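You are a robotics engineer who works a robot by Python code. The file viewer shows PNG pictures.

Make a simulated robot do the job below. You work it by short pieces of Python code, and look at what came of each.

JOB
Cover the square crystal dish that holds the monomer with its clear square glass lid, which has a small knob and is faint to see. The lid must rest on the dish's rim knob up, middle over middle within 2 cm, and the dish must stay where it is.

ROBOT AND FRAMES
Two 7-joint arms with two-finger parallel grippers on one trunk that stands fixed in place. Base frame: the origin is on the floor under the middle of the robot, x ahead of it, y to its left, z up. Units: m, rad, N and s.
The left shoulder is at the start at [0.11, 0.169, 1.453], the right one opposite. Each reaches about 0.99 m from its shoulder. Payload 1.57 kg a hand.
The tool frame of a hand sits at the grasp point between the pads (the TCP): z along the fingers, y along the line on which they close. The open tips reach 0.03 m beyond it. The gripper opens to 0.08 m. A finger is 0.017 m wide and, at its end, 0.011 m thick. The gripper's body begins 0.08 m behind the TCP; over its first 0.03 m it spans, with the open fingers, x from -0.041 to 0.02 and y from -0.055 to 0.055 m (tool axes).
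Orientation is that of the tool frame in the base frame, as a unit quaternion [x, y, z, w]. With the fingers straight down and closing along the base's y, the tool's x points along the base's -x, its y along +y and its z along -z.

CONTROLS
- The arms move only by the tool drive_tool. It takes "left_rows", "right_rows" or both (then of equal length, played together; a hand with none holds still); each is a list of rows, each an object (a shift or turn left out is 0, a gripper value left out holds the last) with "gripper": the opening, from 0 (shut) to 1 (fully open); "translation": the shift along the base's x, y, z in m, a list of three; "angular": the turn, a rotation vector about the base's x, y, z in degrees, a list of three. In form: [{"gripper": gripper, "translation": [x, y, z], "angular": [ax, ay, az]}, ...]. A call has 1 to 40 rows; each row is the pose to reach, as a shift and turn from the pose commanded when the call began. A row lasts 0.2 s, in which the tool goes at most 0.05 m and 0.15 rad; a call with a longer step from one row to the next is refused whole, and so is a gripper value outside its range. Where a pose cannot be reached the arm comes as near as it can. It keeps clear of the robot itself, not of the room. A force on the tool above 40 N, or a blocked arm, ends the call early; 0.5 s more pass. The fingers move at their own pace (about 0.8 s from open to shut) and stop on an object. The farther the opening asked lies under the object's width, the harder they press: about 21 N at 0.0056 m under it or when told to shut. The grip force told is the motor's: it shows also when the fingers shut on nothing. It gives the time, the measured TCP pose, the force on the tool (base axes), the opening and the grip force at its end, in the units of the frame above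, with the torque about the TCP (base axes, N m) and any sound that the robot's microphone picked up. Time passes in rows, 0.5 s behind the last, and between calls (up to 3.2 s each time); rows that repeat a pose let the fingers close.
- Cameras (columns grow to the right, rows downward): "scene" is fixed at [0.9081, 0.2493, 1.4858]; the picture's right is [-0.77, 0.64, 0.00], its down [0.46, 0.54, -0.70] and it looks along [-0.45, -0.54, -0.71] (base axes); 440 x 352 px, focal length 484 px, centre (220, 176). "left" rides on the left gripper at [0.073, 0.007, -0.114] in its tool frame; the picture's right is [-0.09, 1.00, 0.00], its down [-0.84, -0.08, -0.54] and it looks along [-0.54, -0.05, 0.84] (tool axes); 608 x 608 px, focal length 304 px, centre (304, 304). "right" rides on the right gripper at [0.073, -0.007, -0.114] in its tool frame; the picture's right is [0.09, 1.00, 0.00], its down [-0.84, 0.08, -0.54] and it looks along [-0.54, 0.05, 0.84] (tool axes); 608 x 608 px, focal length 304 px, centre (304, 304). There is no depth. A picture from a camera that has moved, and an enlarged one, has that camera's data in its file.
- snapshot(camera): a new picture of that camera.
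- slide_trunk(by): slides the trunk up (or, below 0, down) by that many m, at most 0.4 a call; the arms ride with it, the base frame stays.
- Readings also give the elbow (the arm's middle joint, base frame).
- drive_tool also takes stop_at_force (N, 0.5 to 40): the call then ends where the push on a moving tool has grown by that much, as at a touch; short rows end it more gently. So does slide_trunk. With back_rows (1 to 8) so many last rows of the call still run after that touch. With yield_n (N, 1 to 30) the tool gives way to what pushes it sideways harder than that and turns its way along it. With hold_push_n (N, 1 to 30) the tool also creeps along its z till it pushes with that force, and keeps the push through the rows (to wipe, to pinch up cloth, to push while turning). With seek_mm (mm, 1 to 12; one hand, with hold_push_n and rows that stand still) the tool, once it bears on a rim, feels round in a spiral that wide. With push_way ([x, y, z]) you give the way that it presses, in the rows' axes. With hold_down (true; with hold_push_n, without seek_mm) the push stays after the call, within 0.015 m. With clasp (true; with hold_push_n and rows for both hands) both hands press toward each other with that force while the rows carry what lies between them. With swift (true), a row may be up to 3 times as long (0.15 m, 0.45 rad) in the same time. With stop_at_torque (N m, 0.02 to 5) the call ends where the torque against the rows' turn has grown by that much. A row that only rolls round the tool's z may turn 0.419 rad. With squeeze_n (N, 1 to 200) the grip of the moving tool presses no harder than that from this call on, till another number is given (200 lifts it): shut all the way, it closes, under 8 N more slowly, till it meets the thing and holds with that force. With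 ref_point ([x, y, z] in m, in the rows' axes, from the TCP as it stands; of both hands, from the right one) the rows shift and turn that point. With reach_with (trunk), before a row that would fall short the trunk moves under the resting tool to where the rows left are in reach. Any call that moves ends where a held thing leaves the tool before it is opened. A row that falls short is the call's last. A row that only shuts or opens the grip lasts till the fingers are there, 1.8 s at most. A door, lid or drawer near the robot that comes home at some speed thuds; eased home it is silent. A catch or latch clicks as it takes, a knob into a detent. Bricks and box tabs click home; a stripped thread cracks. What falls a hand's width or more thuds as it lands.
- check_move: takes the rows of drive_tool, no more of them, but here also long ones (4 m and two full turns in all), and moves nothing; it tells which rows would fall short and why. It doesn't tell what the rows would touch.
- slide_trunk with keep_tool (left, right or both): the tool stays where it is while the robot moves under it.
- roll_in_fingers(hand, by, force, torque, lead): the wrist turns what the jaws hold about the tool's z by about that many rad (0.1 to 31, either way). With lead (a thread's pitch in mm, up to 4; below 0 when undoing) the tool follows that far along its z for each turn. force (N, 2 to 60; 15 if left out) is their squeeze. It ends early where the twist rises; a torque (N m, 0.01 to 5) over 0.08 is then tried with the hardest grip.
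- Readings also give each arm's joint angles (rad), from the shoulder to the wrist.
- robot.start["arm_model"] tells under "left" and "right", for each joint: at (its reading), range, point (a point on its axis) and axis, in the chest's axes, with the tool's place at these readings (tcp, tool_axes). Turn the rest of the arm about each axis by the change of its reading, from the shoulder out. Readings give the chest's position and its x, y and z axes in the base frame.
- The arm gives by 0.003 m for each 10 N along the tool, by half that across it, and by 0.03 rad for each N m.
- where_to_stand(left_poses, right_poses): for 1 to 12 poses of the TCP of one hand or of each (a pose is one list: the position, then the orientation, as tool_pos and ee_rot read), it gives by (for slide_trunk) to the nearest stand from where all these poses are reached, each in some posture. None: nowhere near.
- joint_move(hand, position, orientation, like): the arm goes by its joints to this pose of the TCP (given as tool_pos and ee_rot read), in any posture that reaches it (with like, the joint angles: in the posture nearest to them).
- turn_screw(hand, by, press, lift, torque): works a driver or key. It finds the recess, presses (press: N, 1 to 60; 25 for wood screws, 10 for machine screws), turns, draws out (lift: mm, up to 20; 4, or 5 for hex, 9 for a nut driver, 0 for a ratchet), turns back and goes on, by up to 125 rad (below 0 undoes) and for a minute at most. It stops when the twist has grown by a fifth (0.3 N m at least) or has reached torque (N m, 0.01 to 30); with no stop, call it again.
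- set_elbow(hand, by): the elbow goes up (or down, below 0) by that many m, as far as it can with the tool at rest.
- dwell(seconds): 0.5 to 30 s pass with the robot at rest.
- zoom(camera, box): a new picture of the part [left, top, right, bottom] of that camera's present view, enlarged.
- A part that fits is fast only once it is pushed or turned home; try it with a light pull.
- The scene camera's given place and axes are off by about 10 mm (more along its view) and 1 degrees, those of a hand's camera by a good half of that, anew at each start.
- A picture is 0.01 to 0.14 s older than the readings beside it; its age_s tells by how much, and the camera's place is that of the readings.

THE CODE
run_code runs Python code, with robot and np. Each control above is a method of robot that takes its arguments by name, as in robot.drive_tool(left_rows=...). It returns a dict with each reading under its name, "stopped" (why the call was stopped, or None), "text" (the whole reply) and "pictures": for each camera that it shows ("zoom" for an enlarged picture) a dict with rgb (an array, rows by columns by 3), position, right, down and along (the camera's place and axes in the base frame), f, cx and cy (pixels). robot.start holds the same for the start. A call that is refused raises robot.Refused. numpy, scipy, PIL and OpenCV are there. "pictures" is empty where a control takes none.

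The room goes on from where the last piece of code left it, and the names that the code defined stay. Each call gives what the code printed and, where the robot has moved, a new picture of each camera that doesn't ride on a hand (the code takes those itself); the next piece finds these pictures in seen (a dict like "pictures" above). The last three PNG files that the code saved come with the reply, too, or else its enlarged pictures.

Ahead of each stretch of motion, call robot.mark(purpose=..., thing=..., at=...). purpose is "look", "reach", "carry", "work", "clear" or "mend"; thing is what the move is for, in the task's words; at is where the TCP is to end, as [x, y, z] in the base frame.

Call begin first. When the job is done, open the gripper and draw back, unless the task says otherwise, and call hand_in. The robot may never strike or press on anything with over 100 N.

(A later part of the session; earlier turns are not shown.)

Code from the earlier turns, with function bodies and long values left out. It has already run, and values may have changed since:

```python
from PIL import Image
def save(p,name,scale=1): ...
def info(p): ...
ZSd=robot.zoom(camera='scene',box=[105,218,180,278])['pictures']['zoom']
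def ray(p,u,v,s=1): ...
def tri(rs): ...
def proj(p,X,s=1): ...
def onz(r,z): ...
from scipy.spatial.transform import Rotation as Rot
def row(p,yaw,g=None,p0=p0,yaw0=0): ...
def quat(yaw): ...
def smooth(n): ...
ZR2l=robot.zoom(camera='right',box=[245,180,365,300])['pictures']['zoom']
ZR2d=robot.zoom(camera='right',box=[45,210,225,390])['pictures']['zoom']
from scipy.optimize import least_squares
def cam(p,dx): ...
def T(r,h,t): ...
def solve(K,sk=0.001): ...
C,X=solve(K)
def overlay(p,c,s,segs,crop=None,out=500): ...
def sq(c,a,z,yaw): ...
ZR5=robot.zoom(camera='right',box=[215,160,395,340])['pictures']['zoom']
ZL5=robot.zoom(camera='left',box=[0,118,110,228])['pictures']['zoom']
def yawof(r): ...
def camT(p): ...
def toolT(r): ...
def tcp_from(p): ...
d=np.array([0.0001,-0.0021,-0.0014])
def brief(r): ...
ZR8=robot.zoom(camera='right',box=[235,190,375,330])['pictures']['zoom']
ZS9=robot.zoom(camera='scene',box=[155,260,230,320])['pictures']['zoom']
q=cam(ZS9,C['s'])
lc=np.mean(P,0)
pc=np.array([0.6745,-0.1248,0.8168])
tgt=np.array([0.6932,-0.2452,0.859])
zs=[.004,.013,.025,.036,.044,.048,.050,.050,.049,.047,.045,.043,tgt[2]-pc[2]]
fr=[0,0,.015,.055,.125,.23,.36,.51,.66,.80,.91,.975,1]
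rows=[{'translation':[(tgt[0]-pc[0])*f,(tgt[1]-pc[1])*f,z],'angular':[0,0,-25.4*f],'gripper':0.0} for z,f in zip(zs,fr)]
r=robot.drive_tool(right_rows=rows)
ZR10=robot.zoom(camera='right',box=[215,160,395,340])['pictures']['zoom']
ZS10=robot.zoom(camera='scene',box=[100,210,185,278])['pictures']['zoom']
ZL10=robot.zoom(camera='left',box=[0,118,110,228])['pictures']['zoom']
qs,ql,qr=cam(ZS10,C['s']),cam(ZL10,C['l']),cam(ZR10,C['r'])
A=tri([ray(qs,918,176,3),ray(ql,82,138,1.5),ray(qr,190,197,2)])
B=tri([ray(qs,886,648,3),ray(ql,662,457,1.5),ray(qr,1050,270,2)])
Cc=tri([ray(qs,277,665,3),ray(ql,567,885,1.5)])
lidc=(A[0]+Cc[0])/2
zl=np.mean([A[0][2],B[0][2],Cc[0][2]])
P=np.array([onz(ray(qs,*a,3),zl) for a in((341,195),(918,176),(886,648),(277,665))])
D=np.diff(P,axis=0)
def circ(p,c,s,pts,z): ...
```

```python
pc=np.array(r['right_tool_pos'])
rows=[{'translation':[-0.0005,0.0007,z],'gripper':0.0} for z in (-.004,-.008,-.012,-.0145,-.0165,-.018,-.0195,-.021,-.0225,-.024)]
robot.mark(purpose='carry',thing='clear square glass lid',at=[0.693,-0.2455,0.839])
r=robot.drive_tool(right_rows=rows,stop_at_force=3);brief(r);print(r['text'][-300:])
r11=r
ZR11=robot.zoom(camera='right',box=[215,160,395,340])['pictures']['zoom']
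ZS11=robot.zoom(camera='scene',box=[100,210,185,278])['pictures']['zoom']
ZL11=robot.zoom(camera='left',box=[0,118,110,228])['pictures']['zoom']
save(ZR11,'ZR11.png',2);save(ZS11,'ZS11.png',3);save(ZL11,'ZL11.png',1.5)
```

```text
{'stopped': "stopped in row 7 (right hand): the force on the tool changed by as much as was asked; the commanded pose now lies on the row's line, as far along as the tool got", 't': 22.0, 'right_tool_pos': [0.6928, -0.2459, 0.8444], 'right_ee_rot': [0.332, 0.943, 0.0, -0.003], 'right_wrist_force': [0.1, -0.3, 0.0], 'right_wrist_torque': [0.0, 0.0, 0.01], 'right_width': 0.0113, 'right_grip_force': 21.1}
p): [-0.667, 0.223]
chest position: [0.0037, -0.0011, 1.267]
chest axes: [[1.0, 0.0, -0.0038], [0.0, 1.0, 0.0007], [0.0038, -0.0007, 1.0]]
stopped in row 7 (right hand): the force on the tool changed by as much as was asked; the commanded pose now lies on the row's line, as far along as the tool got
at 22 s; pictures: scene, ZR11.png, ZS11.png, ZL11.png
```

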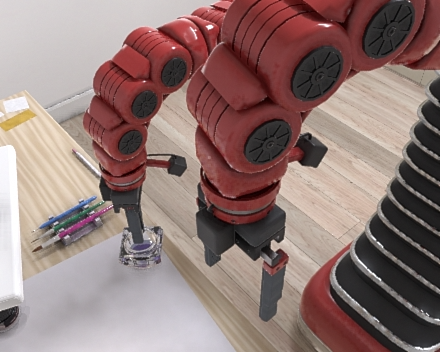

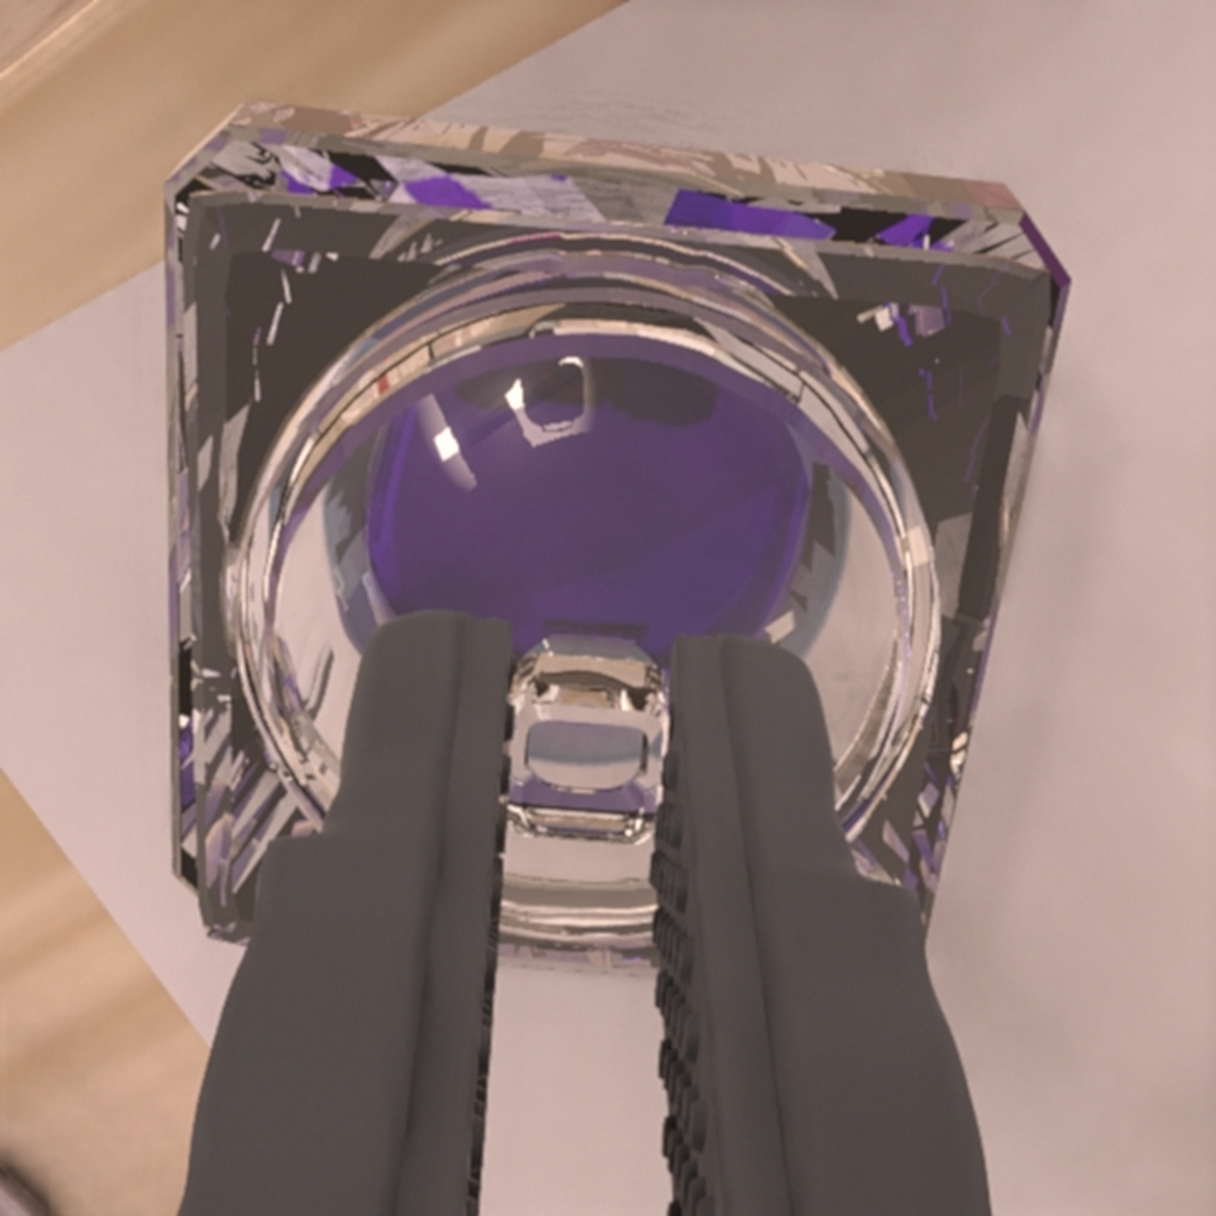

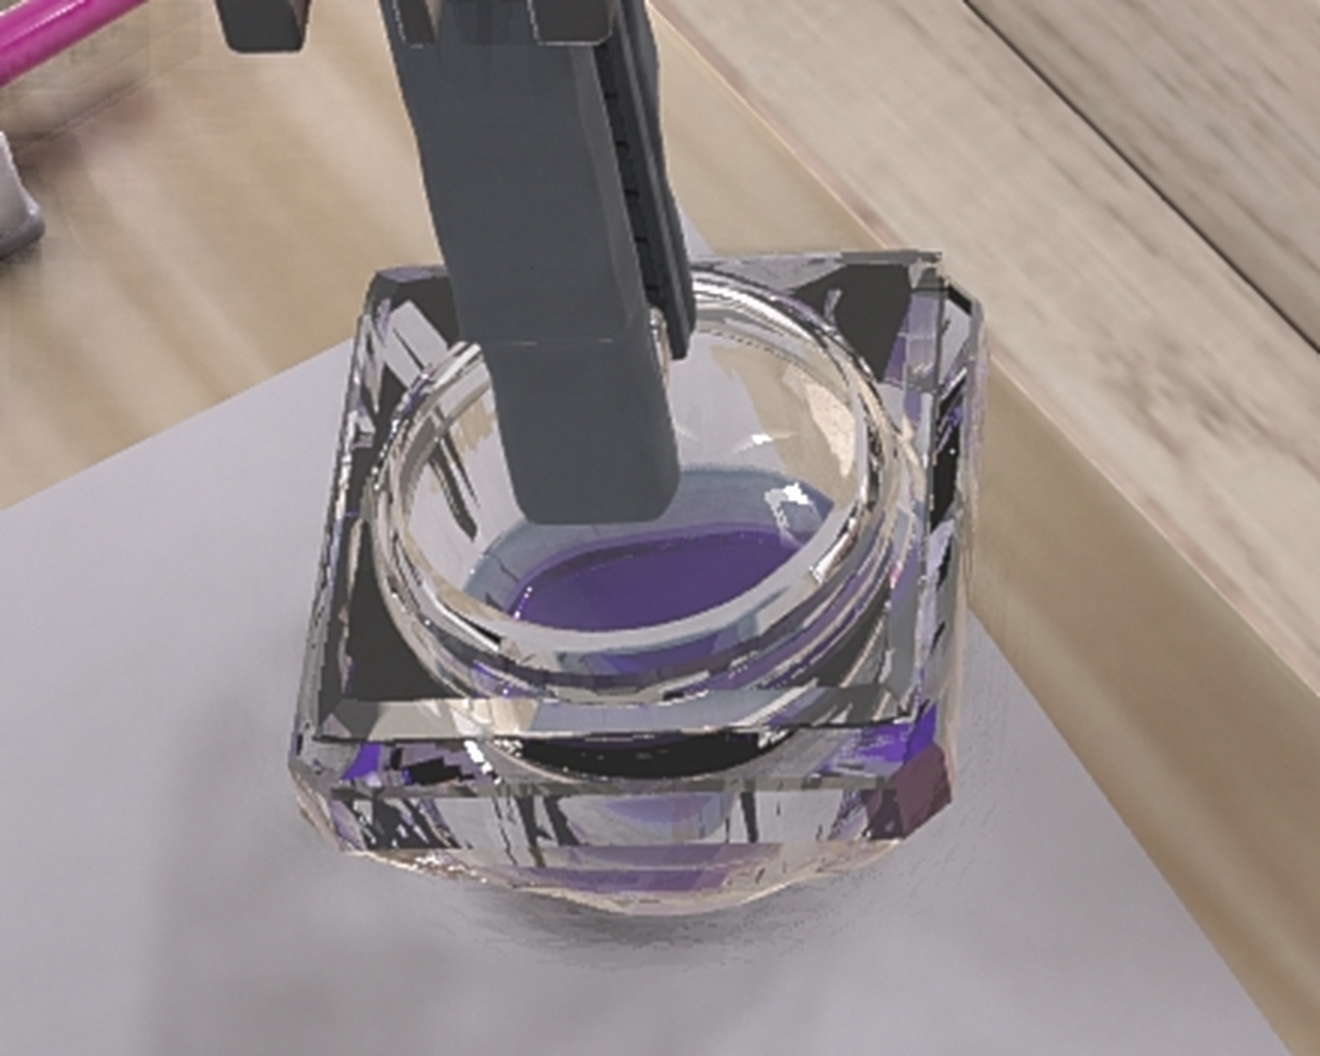

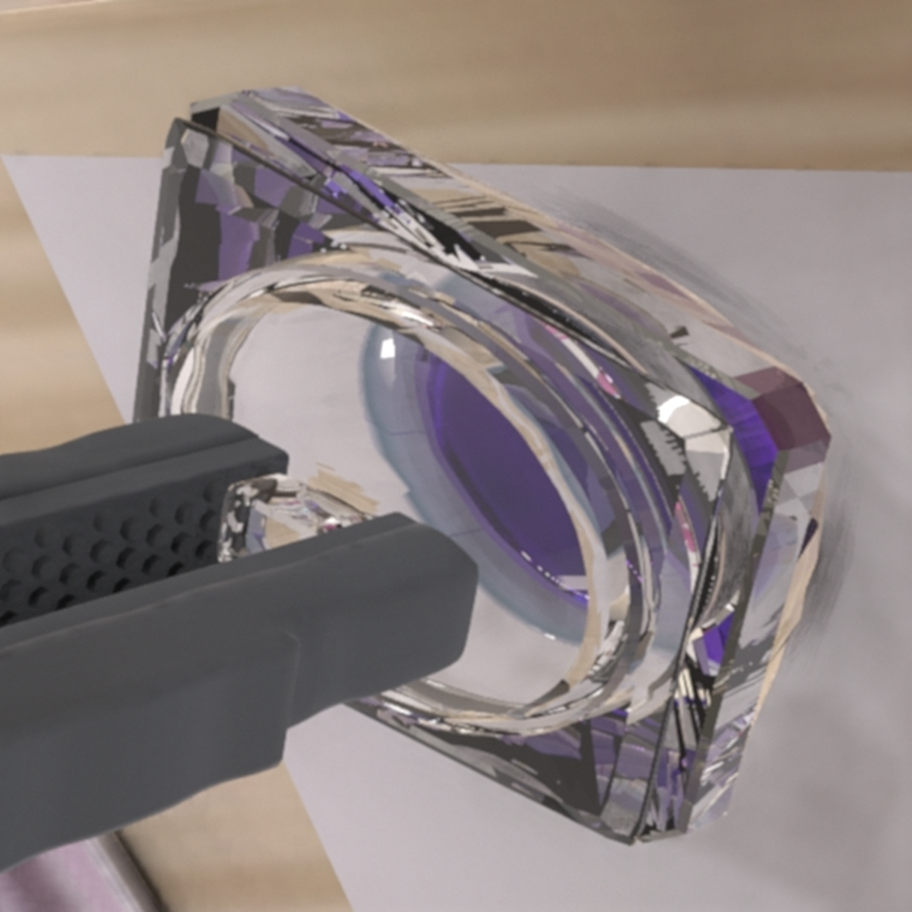

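```python
qs,ql,qr=cam(ZS11,C['s']),cam(ZL11,C['l']),cam(ZR11,C['r'])
A=tri([ray(qs,941,254,3),ray(ql,177,119,1.5),ray(qr,190,196,2)]);B=tri([ray(qs,912,723,3),ray(ql,732,428,1.5),ray(qr,1050,270,2)]);Cc=tri([ray(qs,309,741,3),ray(ql,633,845,1.5)])
for a in (A,B,Cc):print(a[0].round(4),np.round(a[1],4))
print('lid',(A[0]+Cc[0])/2)
D3=tri([ray(qs,939,272,3),ray(ql,191,105,1.5),ray(qr,165,184,2)]);print('d3',D3)
D5=tri([ray(ql,779,451,1.5),ray(qr,1071,279,2)]);print('d5',D5)
D7=tri([ray(qs,290,766,3),ray(ql,645,840,1.5)]);print('d7',D7)
D6=tri([ray(qs,329,791,3),ray(ql,684,832,1.5)]);print('d6',D6)
a=robot.zoom(camera='scene',box=[113,235,170,275])['pictures']['zoom'];save(a,'a.png',3)
b=robot.zoom(camera='left',box=[45,140,115,225])['pictures']['zoom'];save(b,'b.png',2)
im=Image.fromarray(ZS9['rgb']).crop((90,150,380,320)).resize((1450,850),Image.LANCZOS);im.save('c.png')
```

```text
[ 0.6457 -0.2503  0.7949] [0.0004 0.0003 0.0003]
[ 0.6868 -0.1973  0.7955] [0.0004 0.0006 0.0002]
[ 0.7396 -0.2404  0.7932] [0.0001 0.0001]
lid [ 0.69263055 -0.24536687  0.79409256]
d3 (array([ 0.6444075 , -0.25354909,  0.7875023 ]), [0.0005959837645611409, 0.0004101138997010105, 0.00040982046719940165])
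d5 (array([ 0.69013443, -0.19585047,  0.79063603]), [9.697142727636632e-06, 9.697142727460119e-06])
d7 (array([ 0.74102221, -0.24458828,  0.78512714]), [8.318760487663805e-05, 8.318760487655159e-05])
d6 (array([ 0.73996072, -0.23716461,  0.78697248]), [0.00036404058997324836, 0.0003640405899731443])
at 22 s; pictures: a.png, b.png, c.png
```

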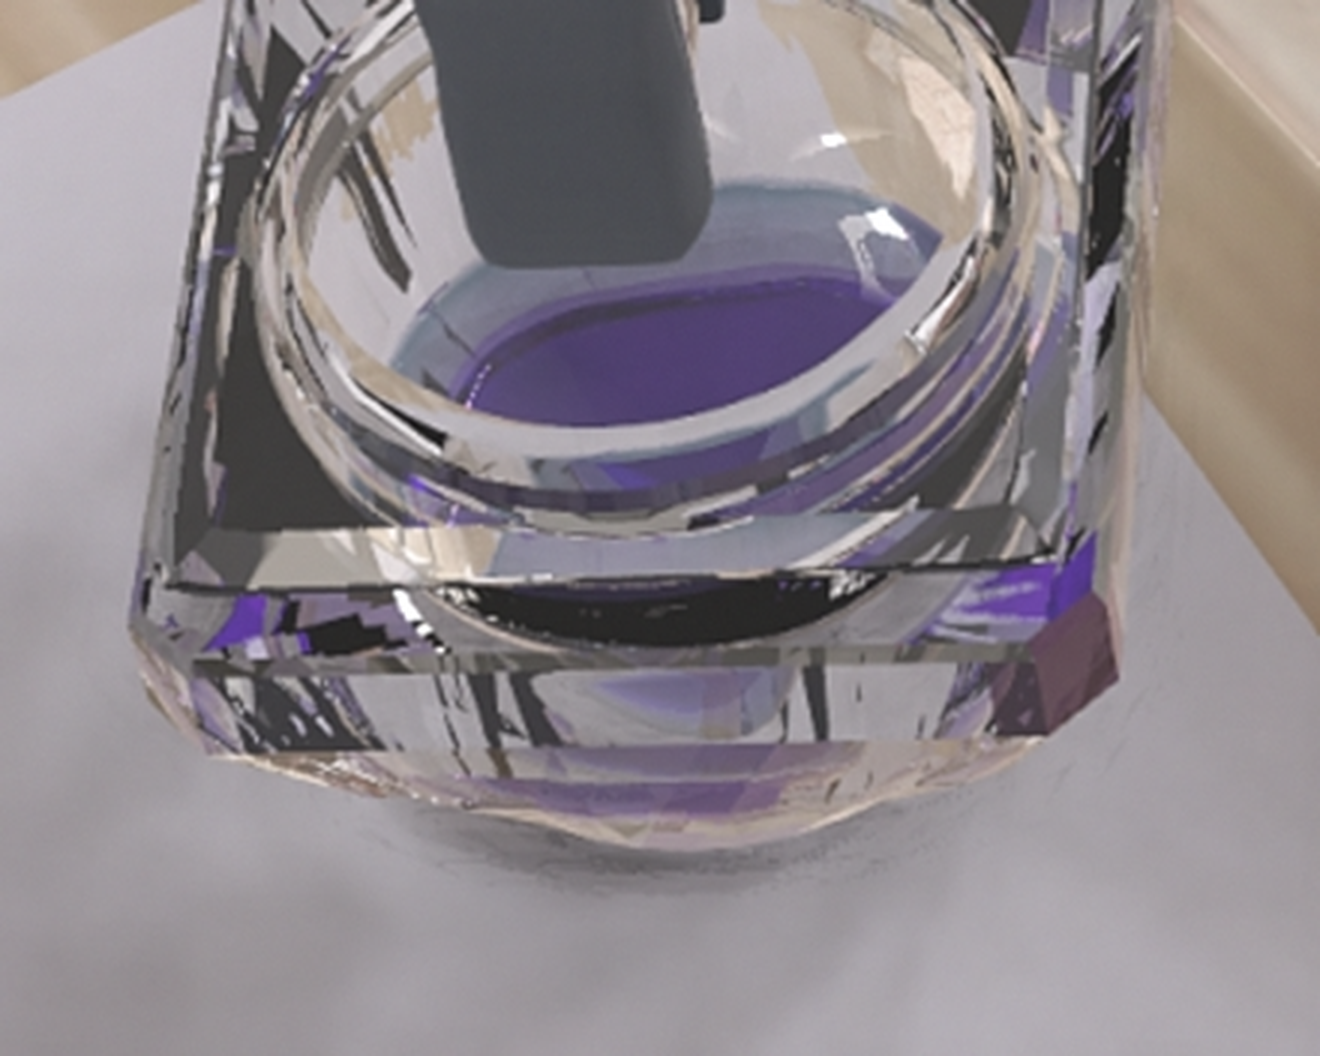

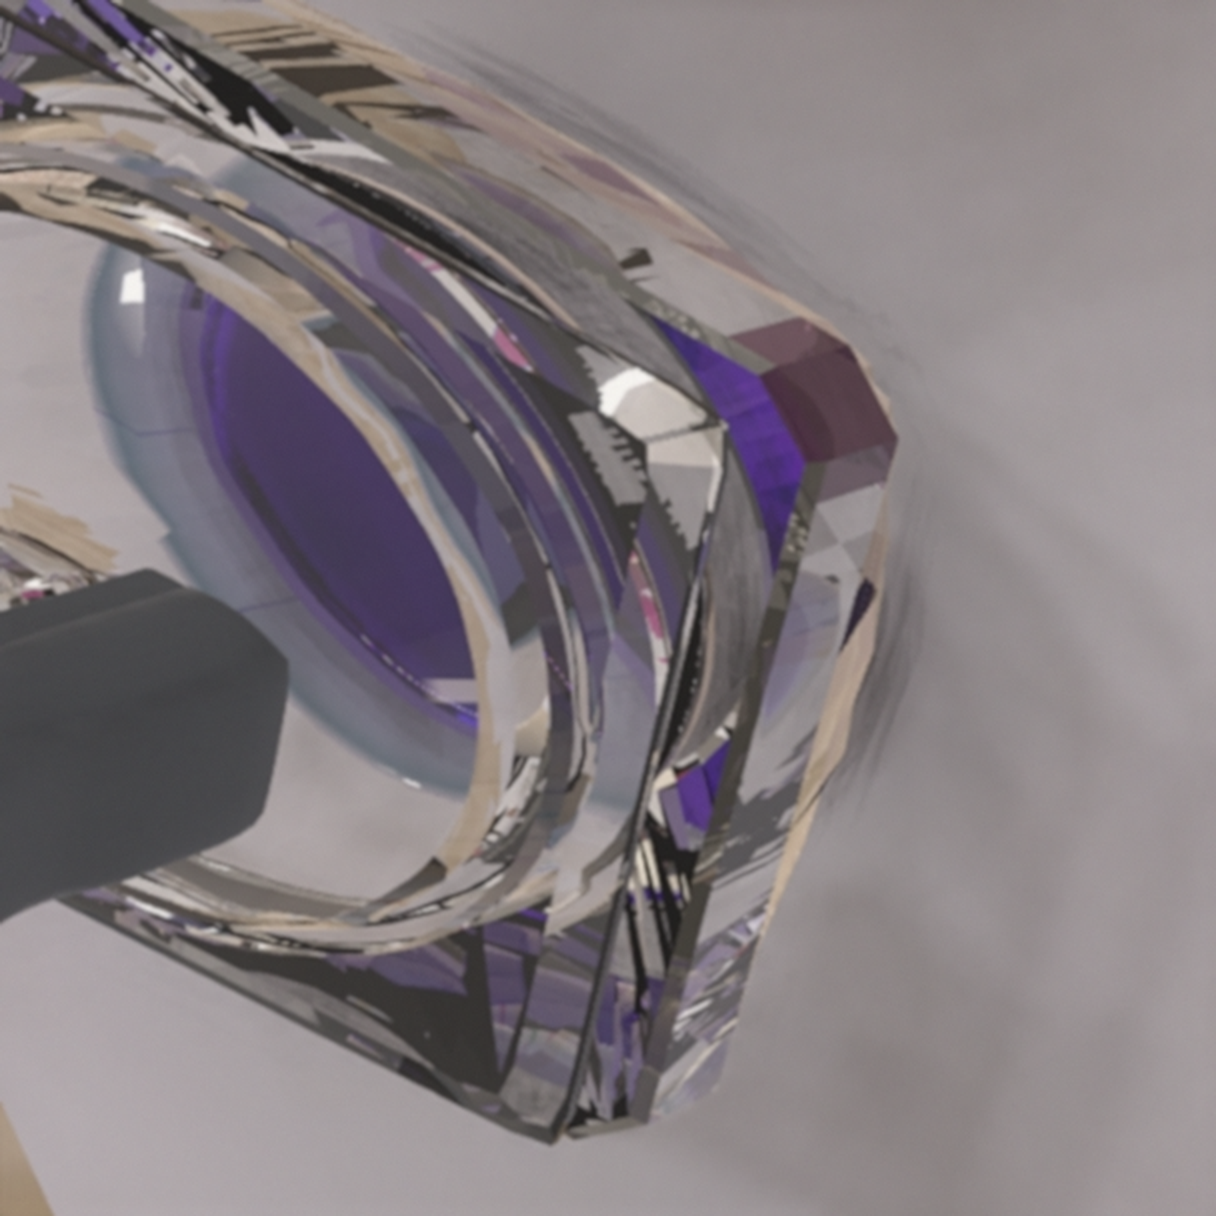

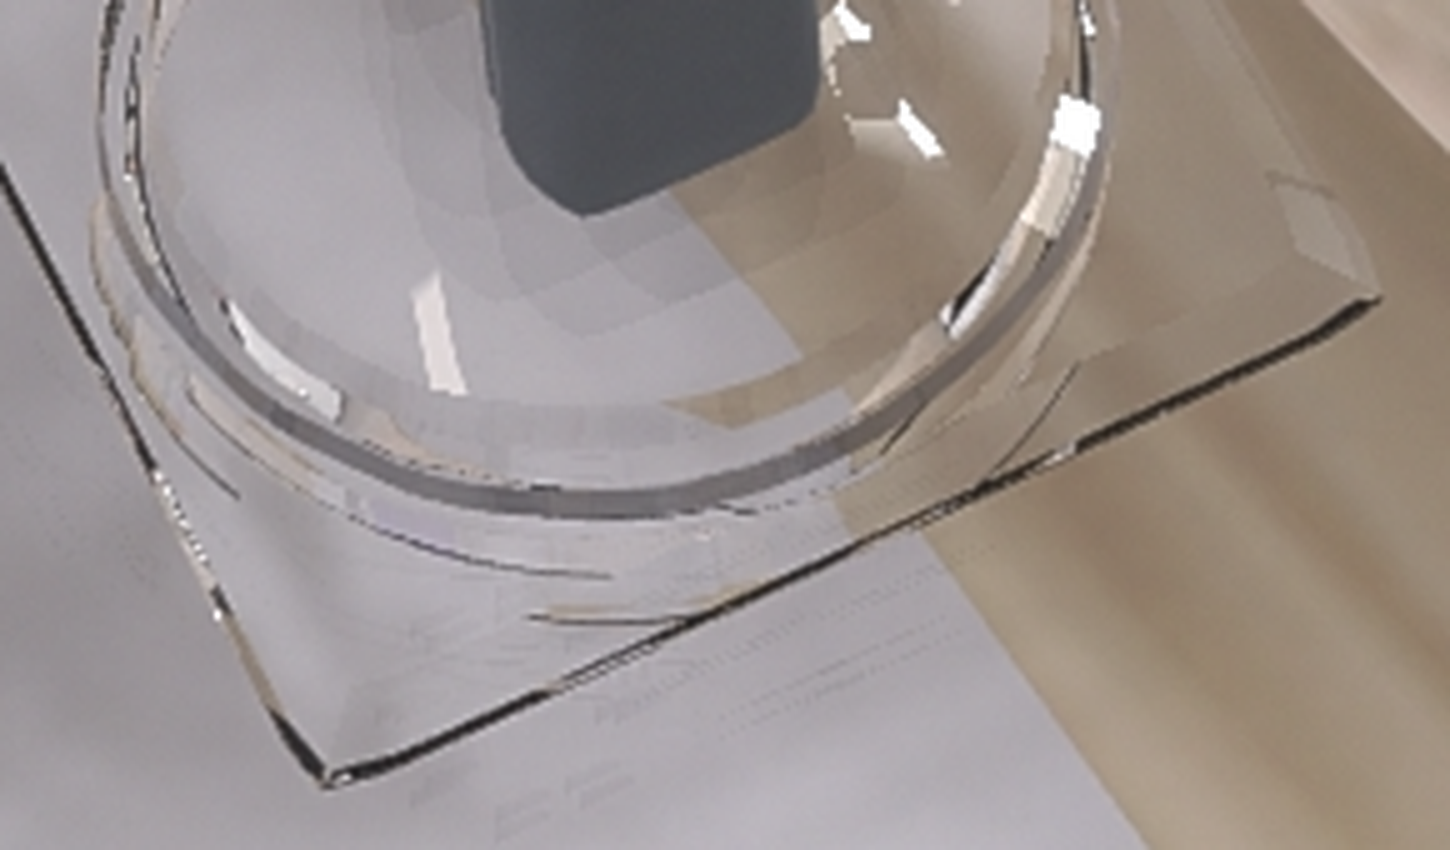

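```python
Ry=Rot.from_euler('z',-38.7,degrees=True);c0=np.array([0.693,-0.245,0])
def loc(P): return (Ry.inv().apply(np.array(P)-c0)*1000).round(1)[...,:2]
for zl in (0.7945,):
    P=np.array([onz(ray(qs,*a,3),zl) for a in((374,272),(941,254),(912,723),(309,741))]);print('scene lid',loc(P).tolist(),loc(P.mean(0)))
    P=np.array([onz(ray(ql,*a,1.5),zl) for a in((177,119),(732,428),(633,845))]);print('left lid',loc(P).tolist(),loc((P[0]+P[2])/2))
    P=np.array([onz(ray(qr,*a,2),zl) for a in((190,196),(1050,270),(207,937))]);print('right lid',loc(P).tolist(),loc((P[1]+P[2])/2))
zd=0.7875
print('scene dish',loc([onz(ray(qs,*a,3),zd) for a in((939,272),(981,305),(290,766),(329,791),(895,785))]).tolist())
print('scene dish before',loc([onz(ray(cam(ZSd,C['s']),*a,2),zd) for a in[(213,147),(247,122),(647,113),(680,134),(600,500),(188,503),(157,482)]]).tolist())
print('left dish',loc([onz(ray(ql,*a,1.5),zd) for a in((191,105),(750,393),(785,451),(684,832),(645,840))]).tolist())
print('right dish',loc([onz(ray(qr,*a,2),zd) for a in((165,184),(225,125),(1023,214),(1071,279),(173,872))]).tolist())
# ring radius of the lid from the first close picture
print(circ(ZR2l,'r',2,[(203,600),(1030,620),(620,1008),(260,820),(410,958),(990,450),(270,400)],0.757))
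print(circ(ZR2l,'r',2,[(497,192),(590,175),(760,203),(825,227)],0.7475))
import cv2
g=lambda p:cv2.cvtColor(np.asarray(p['rgb']),cv2.COLOR_RGB2GRAY).astype(np.float32)
def shift(a,b,box):
    x0,y0,x1,y1=box;w=np.eye(2,3,dtype=np.float32);w[0,2]=x0;w[1,2]=y0
    _,w=cv2.findTransformECC(g(a)[y0:y1,x0:x1],g(b),w,cv2.MOTION_TRANSLATION);return (w[:,2]-[x0,y0]).round(2)
print('scene dish shift',shift(ZS10,ZS11,(105,262,325,310)),'bg',shift(ZS10,ZS11,(330,20,430,200)))
print('left dish shift',shift(ZL10,ZL11,(490,240,570,400)),shift(ZL10,ZL11,(160,50,300,110)),'bg',shift(ZL10,ZL11,(0,80,60,130)) if False else '')
```

```text
scene lid [[34.0, -33.4], [-33.1, -34.2], [-34.4, 33.0], [33.2, 33.5]] [-0.1 -0.3]
left lid [[-33.6, -34.2], [-34.4, 32.3], [32.6, 33.3]] [-0.5 -0.4]
right lid [[-33.7, -33.6], [-34.4, 33.8], [33.6, -33.0]] [-0.4  0.4]
scene dish [[-32.0, -37.1], [-37.3, -32.0], [36.7, 31.9], [31.8, 35.4], [-32.0, 36.4]]
scene dish before [[36.6, -32.0], [31.8, -36.9], [-31.4, -36.9], [-36.9, -32.5], [-29.4, 36.5], [32.1, 35.3], [37.3, 31.4]]
left dish [[-32.9, -37.4], [-36.9, 30.2], [-31.9, 35.9], [31.1, 36.1], [35.6, 31.5]]
right dish [[-32.9, -36.8], [-37.8, -32.0], [-37.0, 32.4], [-32.3, 37.4], [30.9, -37.3]]
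(array([ 0.6699, -0.1285,  0.0295]), np.float64(0.0001))
(array([ 0.6725, -0.129 ,  0.0328]), np.float64(0.0002))
scene dish shift [0.91 0.44] bg [0.02 0.04]
left dish shift [ 1.88 -0.39] [ 1.76 -0.47] bg
at 22 s; pictures: none, as the robot has not moved
```

```python
rows=[{'translation':[0,0,z],'gripper':0.0} for z in (-.001,-.002,-.003,-.004,-.005,-.006,-.007,-.008,-.009)]
robot.mark(purpose='carry',thing='clear square glass lid',at=[0.6928,-0.2455,0.838])
r=robot.drive_tool(right_rows=rows,stop_at_force=5);brief(r)
r12=r
ZR12=robot.zoom(camera='right',box=[215,160,395,340])['pictures']['zoom']
ZS12=robot.zoom(camera='scene',box=[100,210,185,278])['pictures']['zoom']
ZL12=robot.zoom(camera='left',box=[0,118,110,228])['pictures']['zoom']
save(ZR12,'ZR12.png',2);save(ZS12,'ZS12.png',3);save(ZL12,'ZL12.png',1.5)
print('scene dish shift',shift(ZS10,ZS12,(105,268,325,310)))
```

```text
{'stopped': "stopped in row 4 (right hand): the force on the tool changed by as much as was asked; the commanded pose now lies on the row's line, as far along as the tool got", 't': 23.2, 'right_tool_pos': [0.6933, -0.2459, 0.8441], 'right_ee_rot': [0.331, 0.944, 0.0, -0.002], 'right_wrist_force': [0.1, -0.3, -0.3], 'right_wrist_torque': [0.0, 0.02, 0.01], 'right_width': 0.0113, 'right_grip_force': 21.2}
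scene dish shift [-0.31  1.97]
at 23 s; pictures: scene, ZR12.png, ZS12.png, ZL12.png
```

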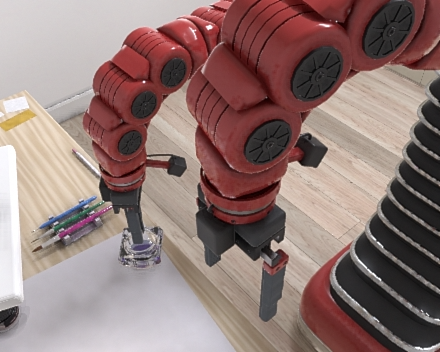

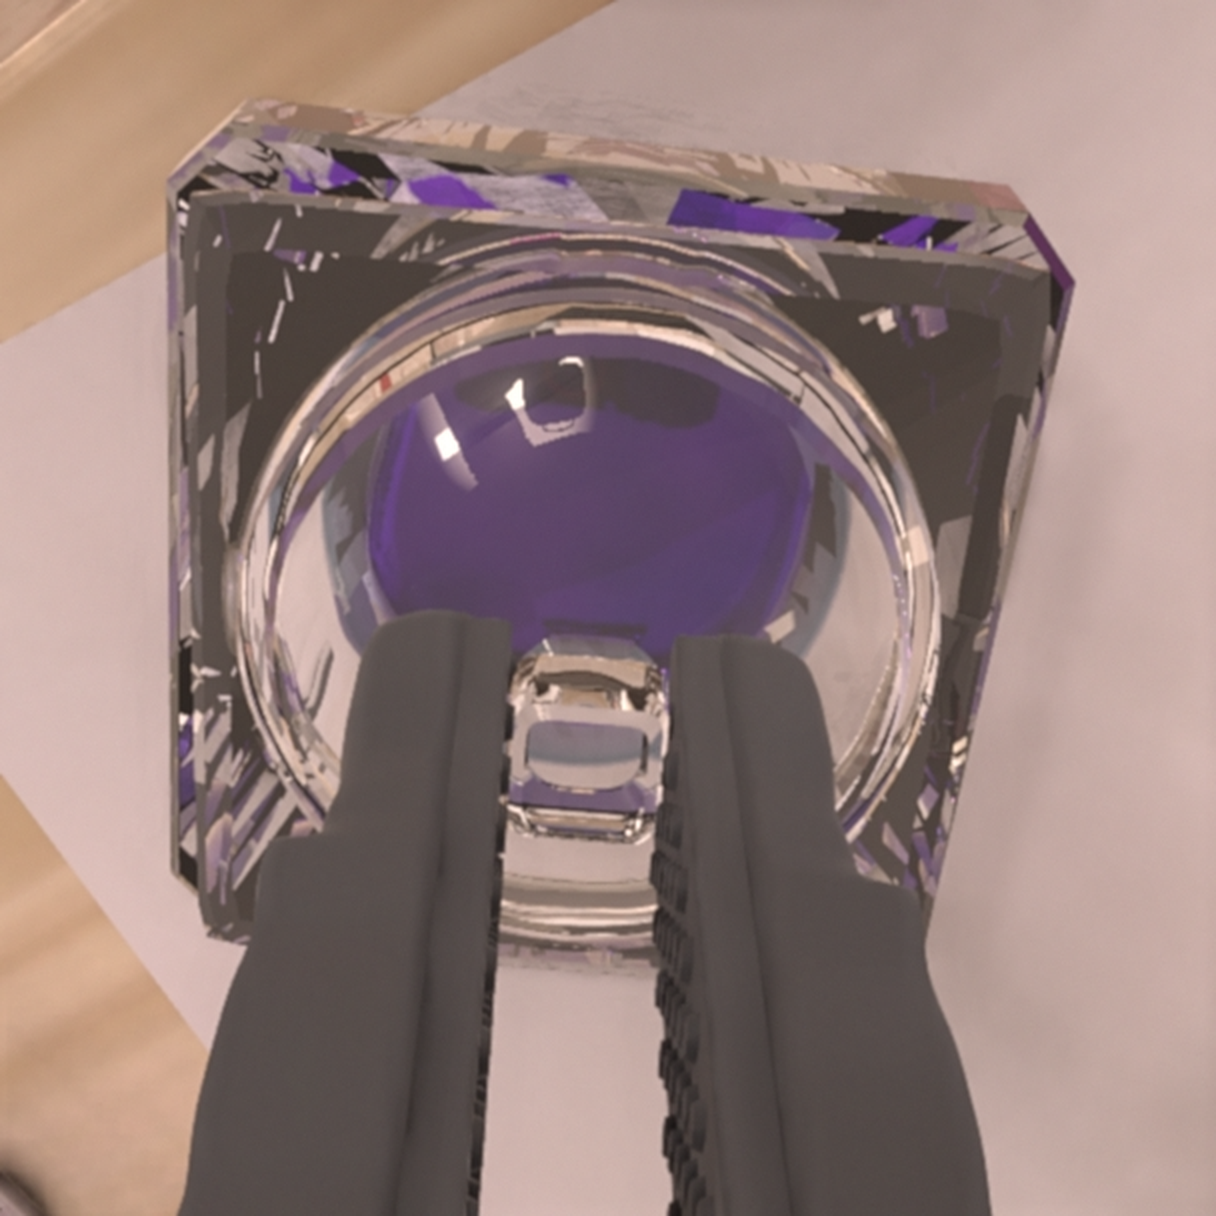

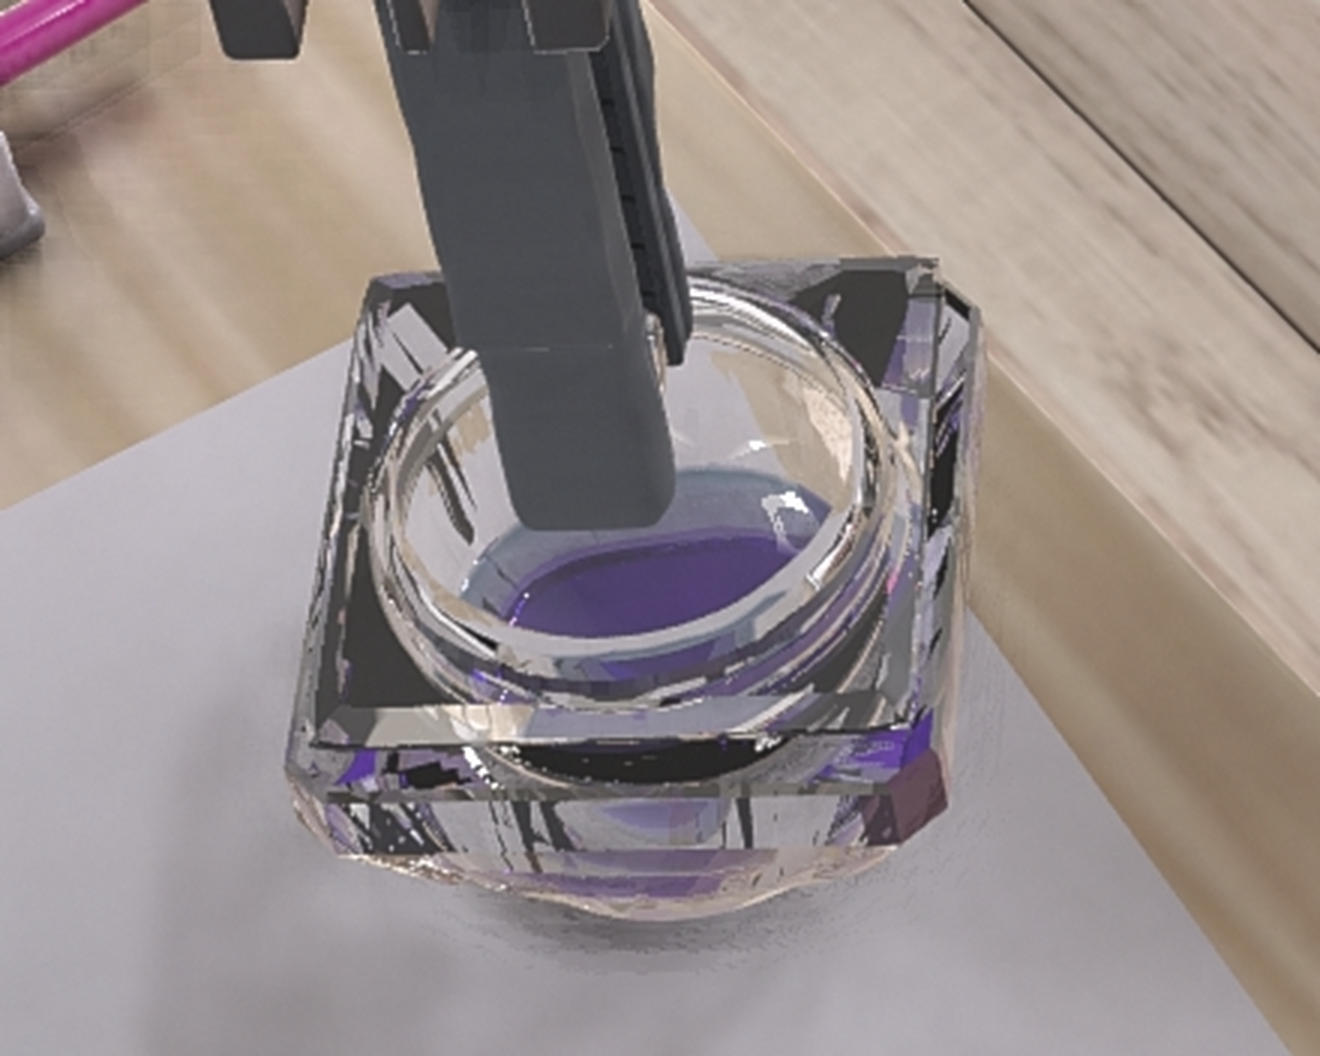

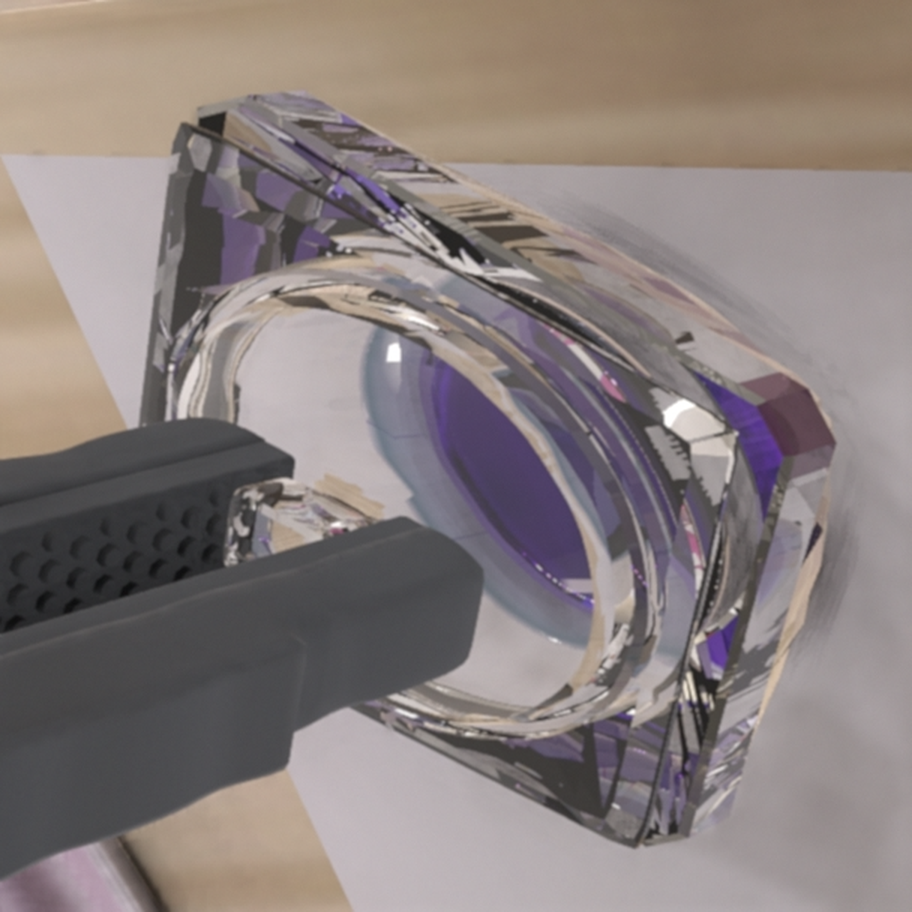

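```python
pc=np.array(r['right_tool_pos'])
rows=[{'gripper':0.5},{'gripper':0.5}]+[{'translation':[-x,0,z],'gripper':g} for x,z,g in ((0,.004,.6),(0,.016,.75),(.001,.036,.9),(.005,.06,1),(.012,.082,1),(.018,.096,1),(.02,.10,1))]
print(robot.check_move(right_rows=rows)['text'])
robot.mark(purpose='clear',thing='clear square glass lid',at=(pc+[-0.02,0,0.10]).tolist())
r=robot.drive_tool(right_rows=rows);print(r['text'])
R13=robot.snapshot(camera='right')['pictures']['right'];u=proj(R13,[0.693,-0.245,0.795])
ZR13=robot.zoom(camera='right',box=[int(u[0]-70),int(u[1]-70),int(u[0]+70),int(u[1]+70)])['pictures']['zoom']
ZS13=robot.zoom(camera='scene',box=[100,210,185,278])['pictures']['zoom']
ZL13=robot.zoom(camera='left',box=[0,118,110,228])['pictures']['zoom']
save(ZR13,'ZR13.png',1.5);save(ZS13,'ZS13.png',3);save(ZL13,'ZL13.png',1.5)
```

```text
every row is in reach
t: 26.4
left_tool_pos: [0.7146, 0.0386, 1.0477]
left_ee_rot: [0.0, 1.0, 0.001, -0.002]
left_wrist_force: [-0.2, -0.5, -0.3]
left_wrist_torque: [0.0, -0.02, 0.01]
left_width: 0.0801
left_grip_force: 0.1
left_joint angles: [-0.161, 0.606, -0.037, 0.023, 0.017, -0.637, 0.236]
left_elbow: [0.5225, 0.084, 1.292]
right_tool_pos: [0.6735, -0.246, 0.9422]
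right_ee_rot: [0.332, 0.943, 0.0, 0.0]
right_wrist_force: [0.0, 0.4, -0.9]
right_wrist_torque: [-0.03, 0.0, -0.03]
right_width: 0.0799
right_grip_force: 0.0
right_joint angles: [0.908, 0.539, -0.517, 0.035, 0.038, -0.576, 0.808]
right_elbow: [0.4789, -0.2716, 1.216]
right joints allow a turn about the tool's z of: [2.269, -3.665]
trunk travel left (down, up): [-0.667, 0.223]
chest position: [0.0049, -0.0018, 1.2675]
chest axes: [[1.0, -0.0001, -0.0036], [0.0001, 1.0, 0.0007], [0.0036, -0.0007, 1.0]]
at 26 s; pictures: scene, ZR13.png, ZS13.png, ZL13.png
```

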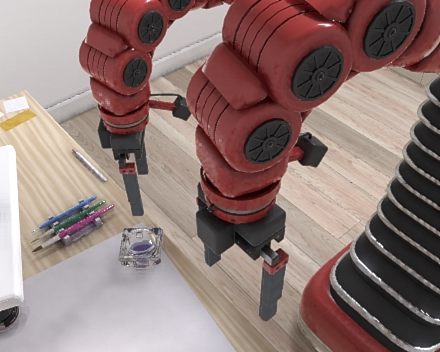

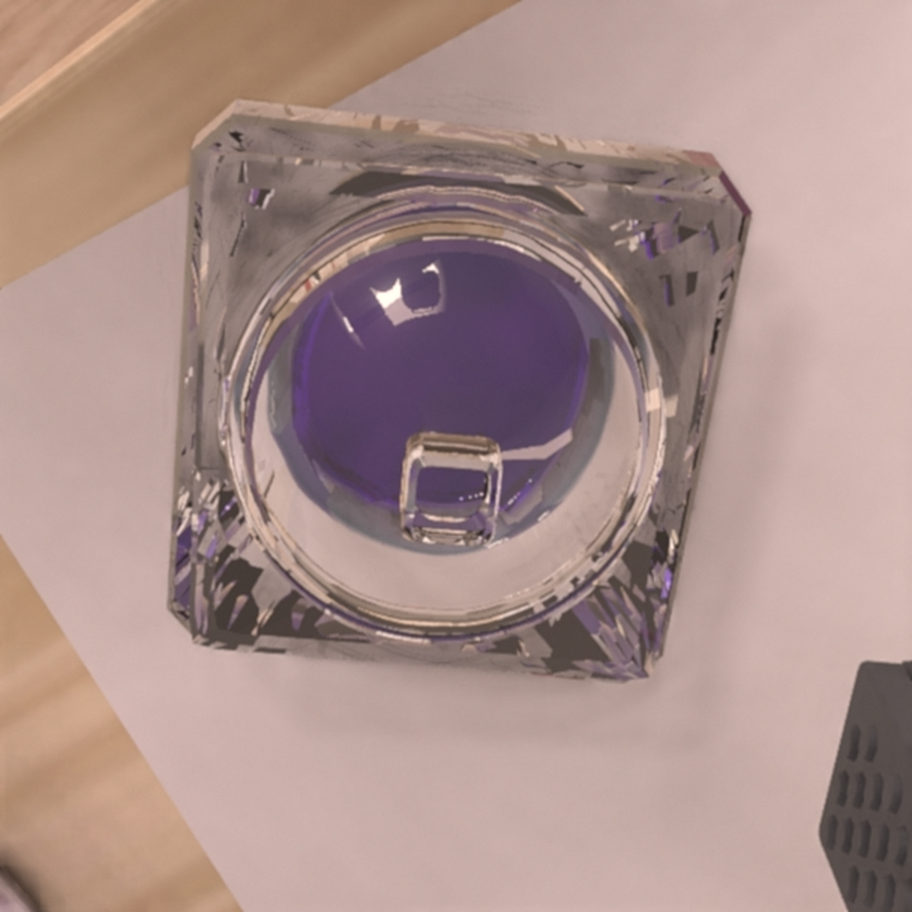

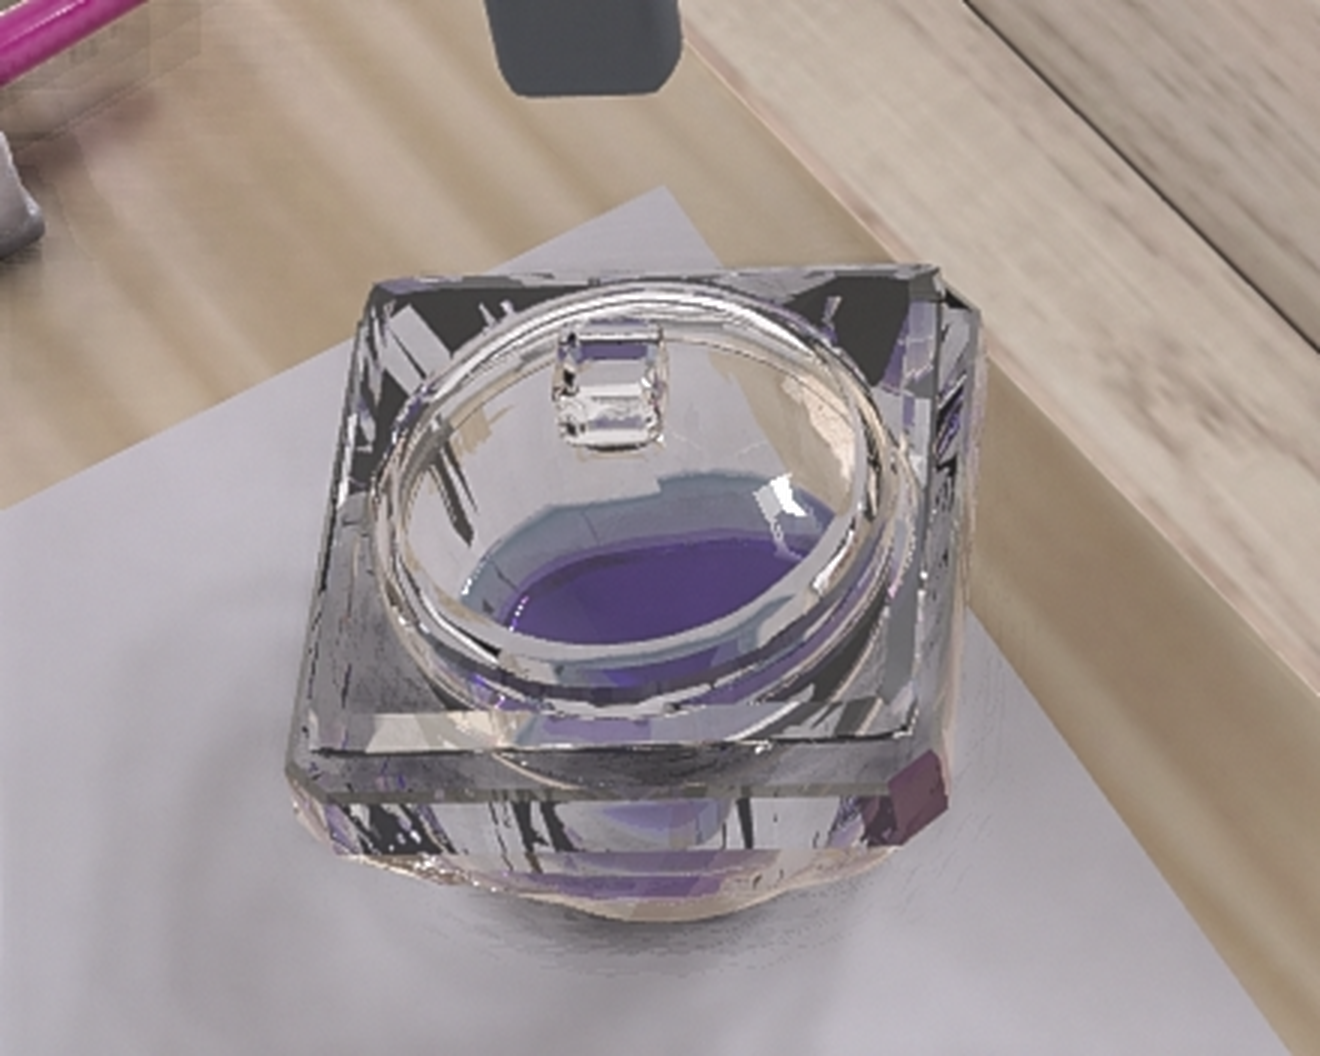

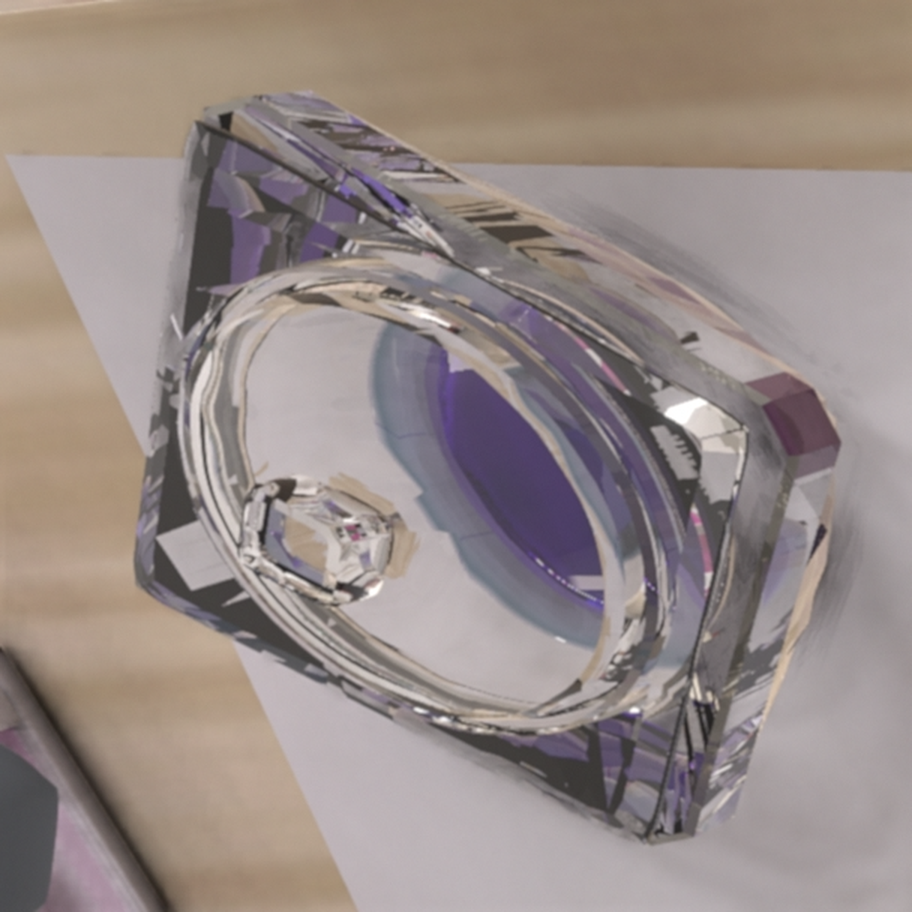

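```python
qs,ql,qr=cam(ZS13,C['s']),cam(ZL13,C['l']),cam(ZR13,C['r'])
K1=tri([ray(qs,938,266,3),ray(ql,196,121,1.5)]);K2=tri([ray(qs,913,734,3),ray(ql,747,428,1.5)]);K3=tri([ray(qs,309,751,3),ray(ql,648,842,1.5),ray(qr,648,680,1.5)]);K4=tri([ray(qs,376,283,3),ray(ql,140,583,1.5),ray(qr,194,641,1.5)])
for k in (K1,K2,K3,K4):print(k[0].round(4),np.round(k[1],4))
print('lid centre',np.mean([k[0] for k in(K1,K2,K3,K4)],0).round(4),'knob',tri([ray(qs,611,384,3),ray(ql,318,540,1.5),ray(qr,451,489,1.5)]))
a,b=onz(ray(qr,192,151,1.5),0.7875),onz(ray(qr,665,655,1.5),0.7875);c,d=onz(ray(qr,752,214,1.5),0.7875),onz(ray(qr,167,605,1.5),0.7875);print('dish',((a+b+c+d)/4).round(4))
print('dish shift mm',np.round(shift(ZS10,ZS13,(105,268,325,310))*0.88/ZS13['f']*1000,2))
save(R13,'R13.png',1.5)
```

```text
[ 0.6458 -0.2521  0.7909] [0.0002 0.0002]
[ 0.6868 -0.1981  0.7923] [0.0002 0.0002]
[ 0.7401 -0.2396  0.7925] [0.0002 0.0005 0.0004]
[ 0.6986 -0.2919  0.7923] [0.0005 0.0003 0.0002]
lid centre [ 0.6928 -0.2454  0.792 ] knob (array([ 0.69270159, -0.24504739,  0.81463682]), [0.00023020462634849276, 0.0002470734121451159, 0.000143476420620911])
dish [ 0.6926 -0.2446  0.7875]
dish shift mm [-0.09  0.74]
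at 26 s; pictures: R13.png
```

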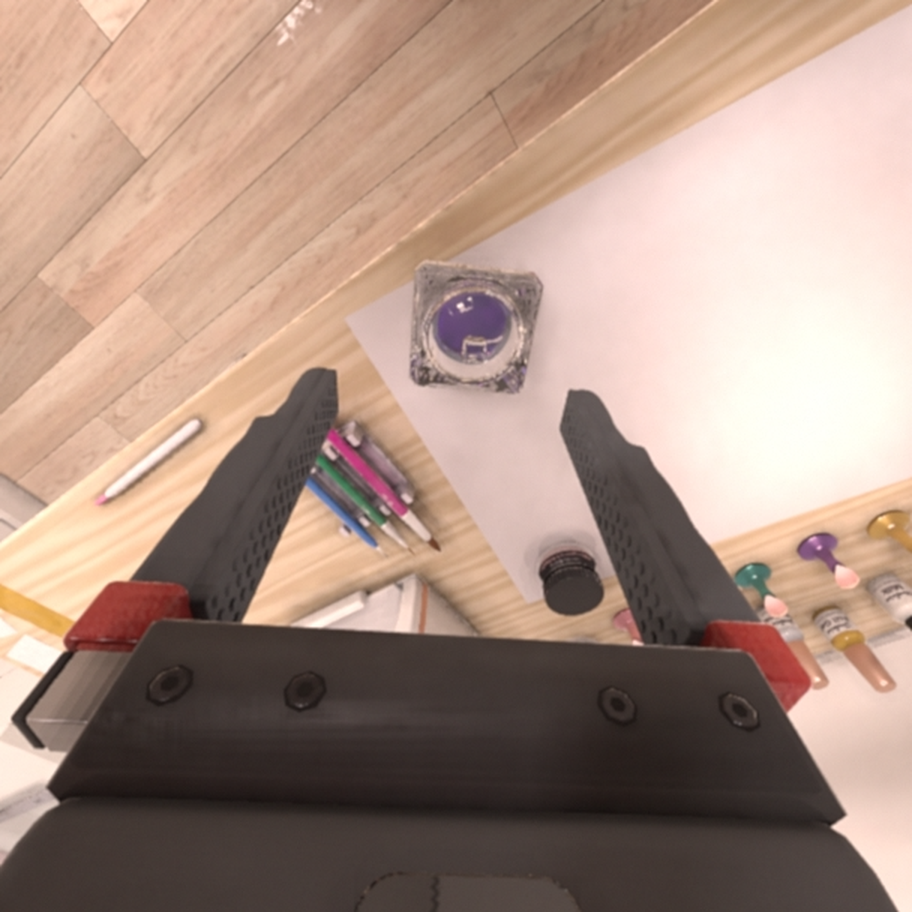

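Request:
hand_in()

```text
Handed in.
```

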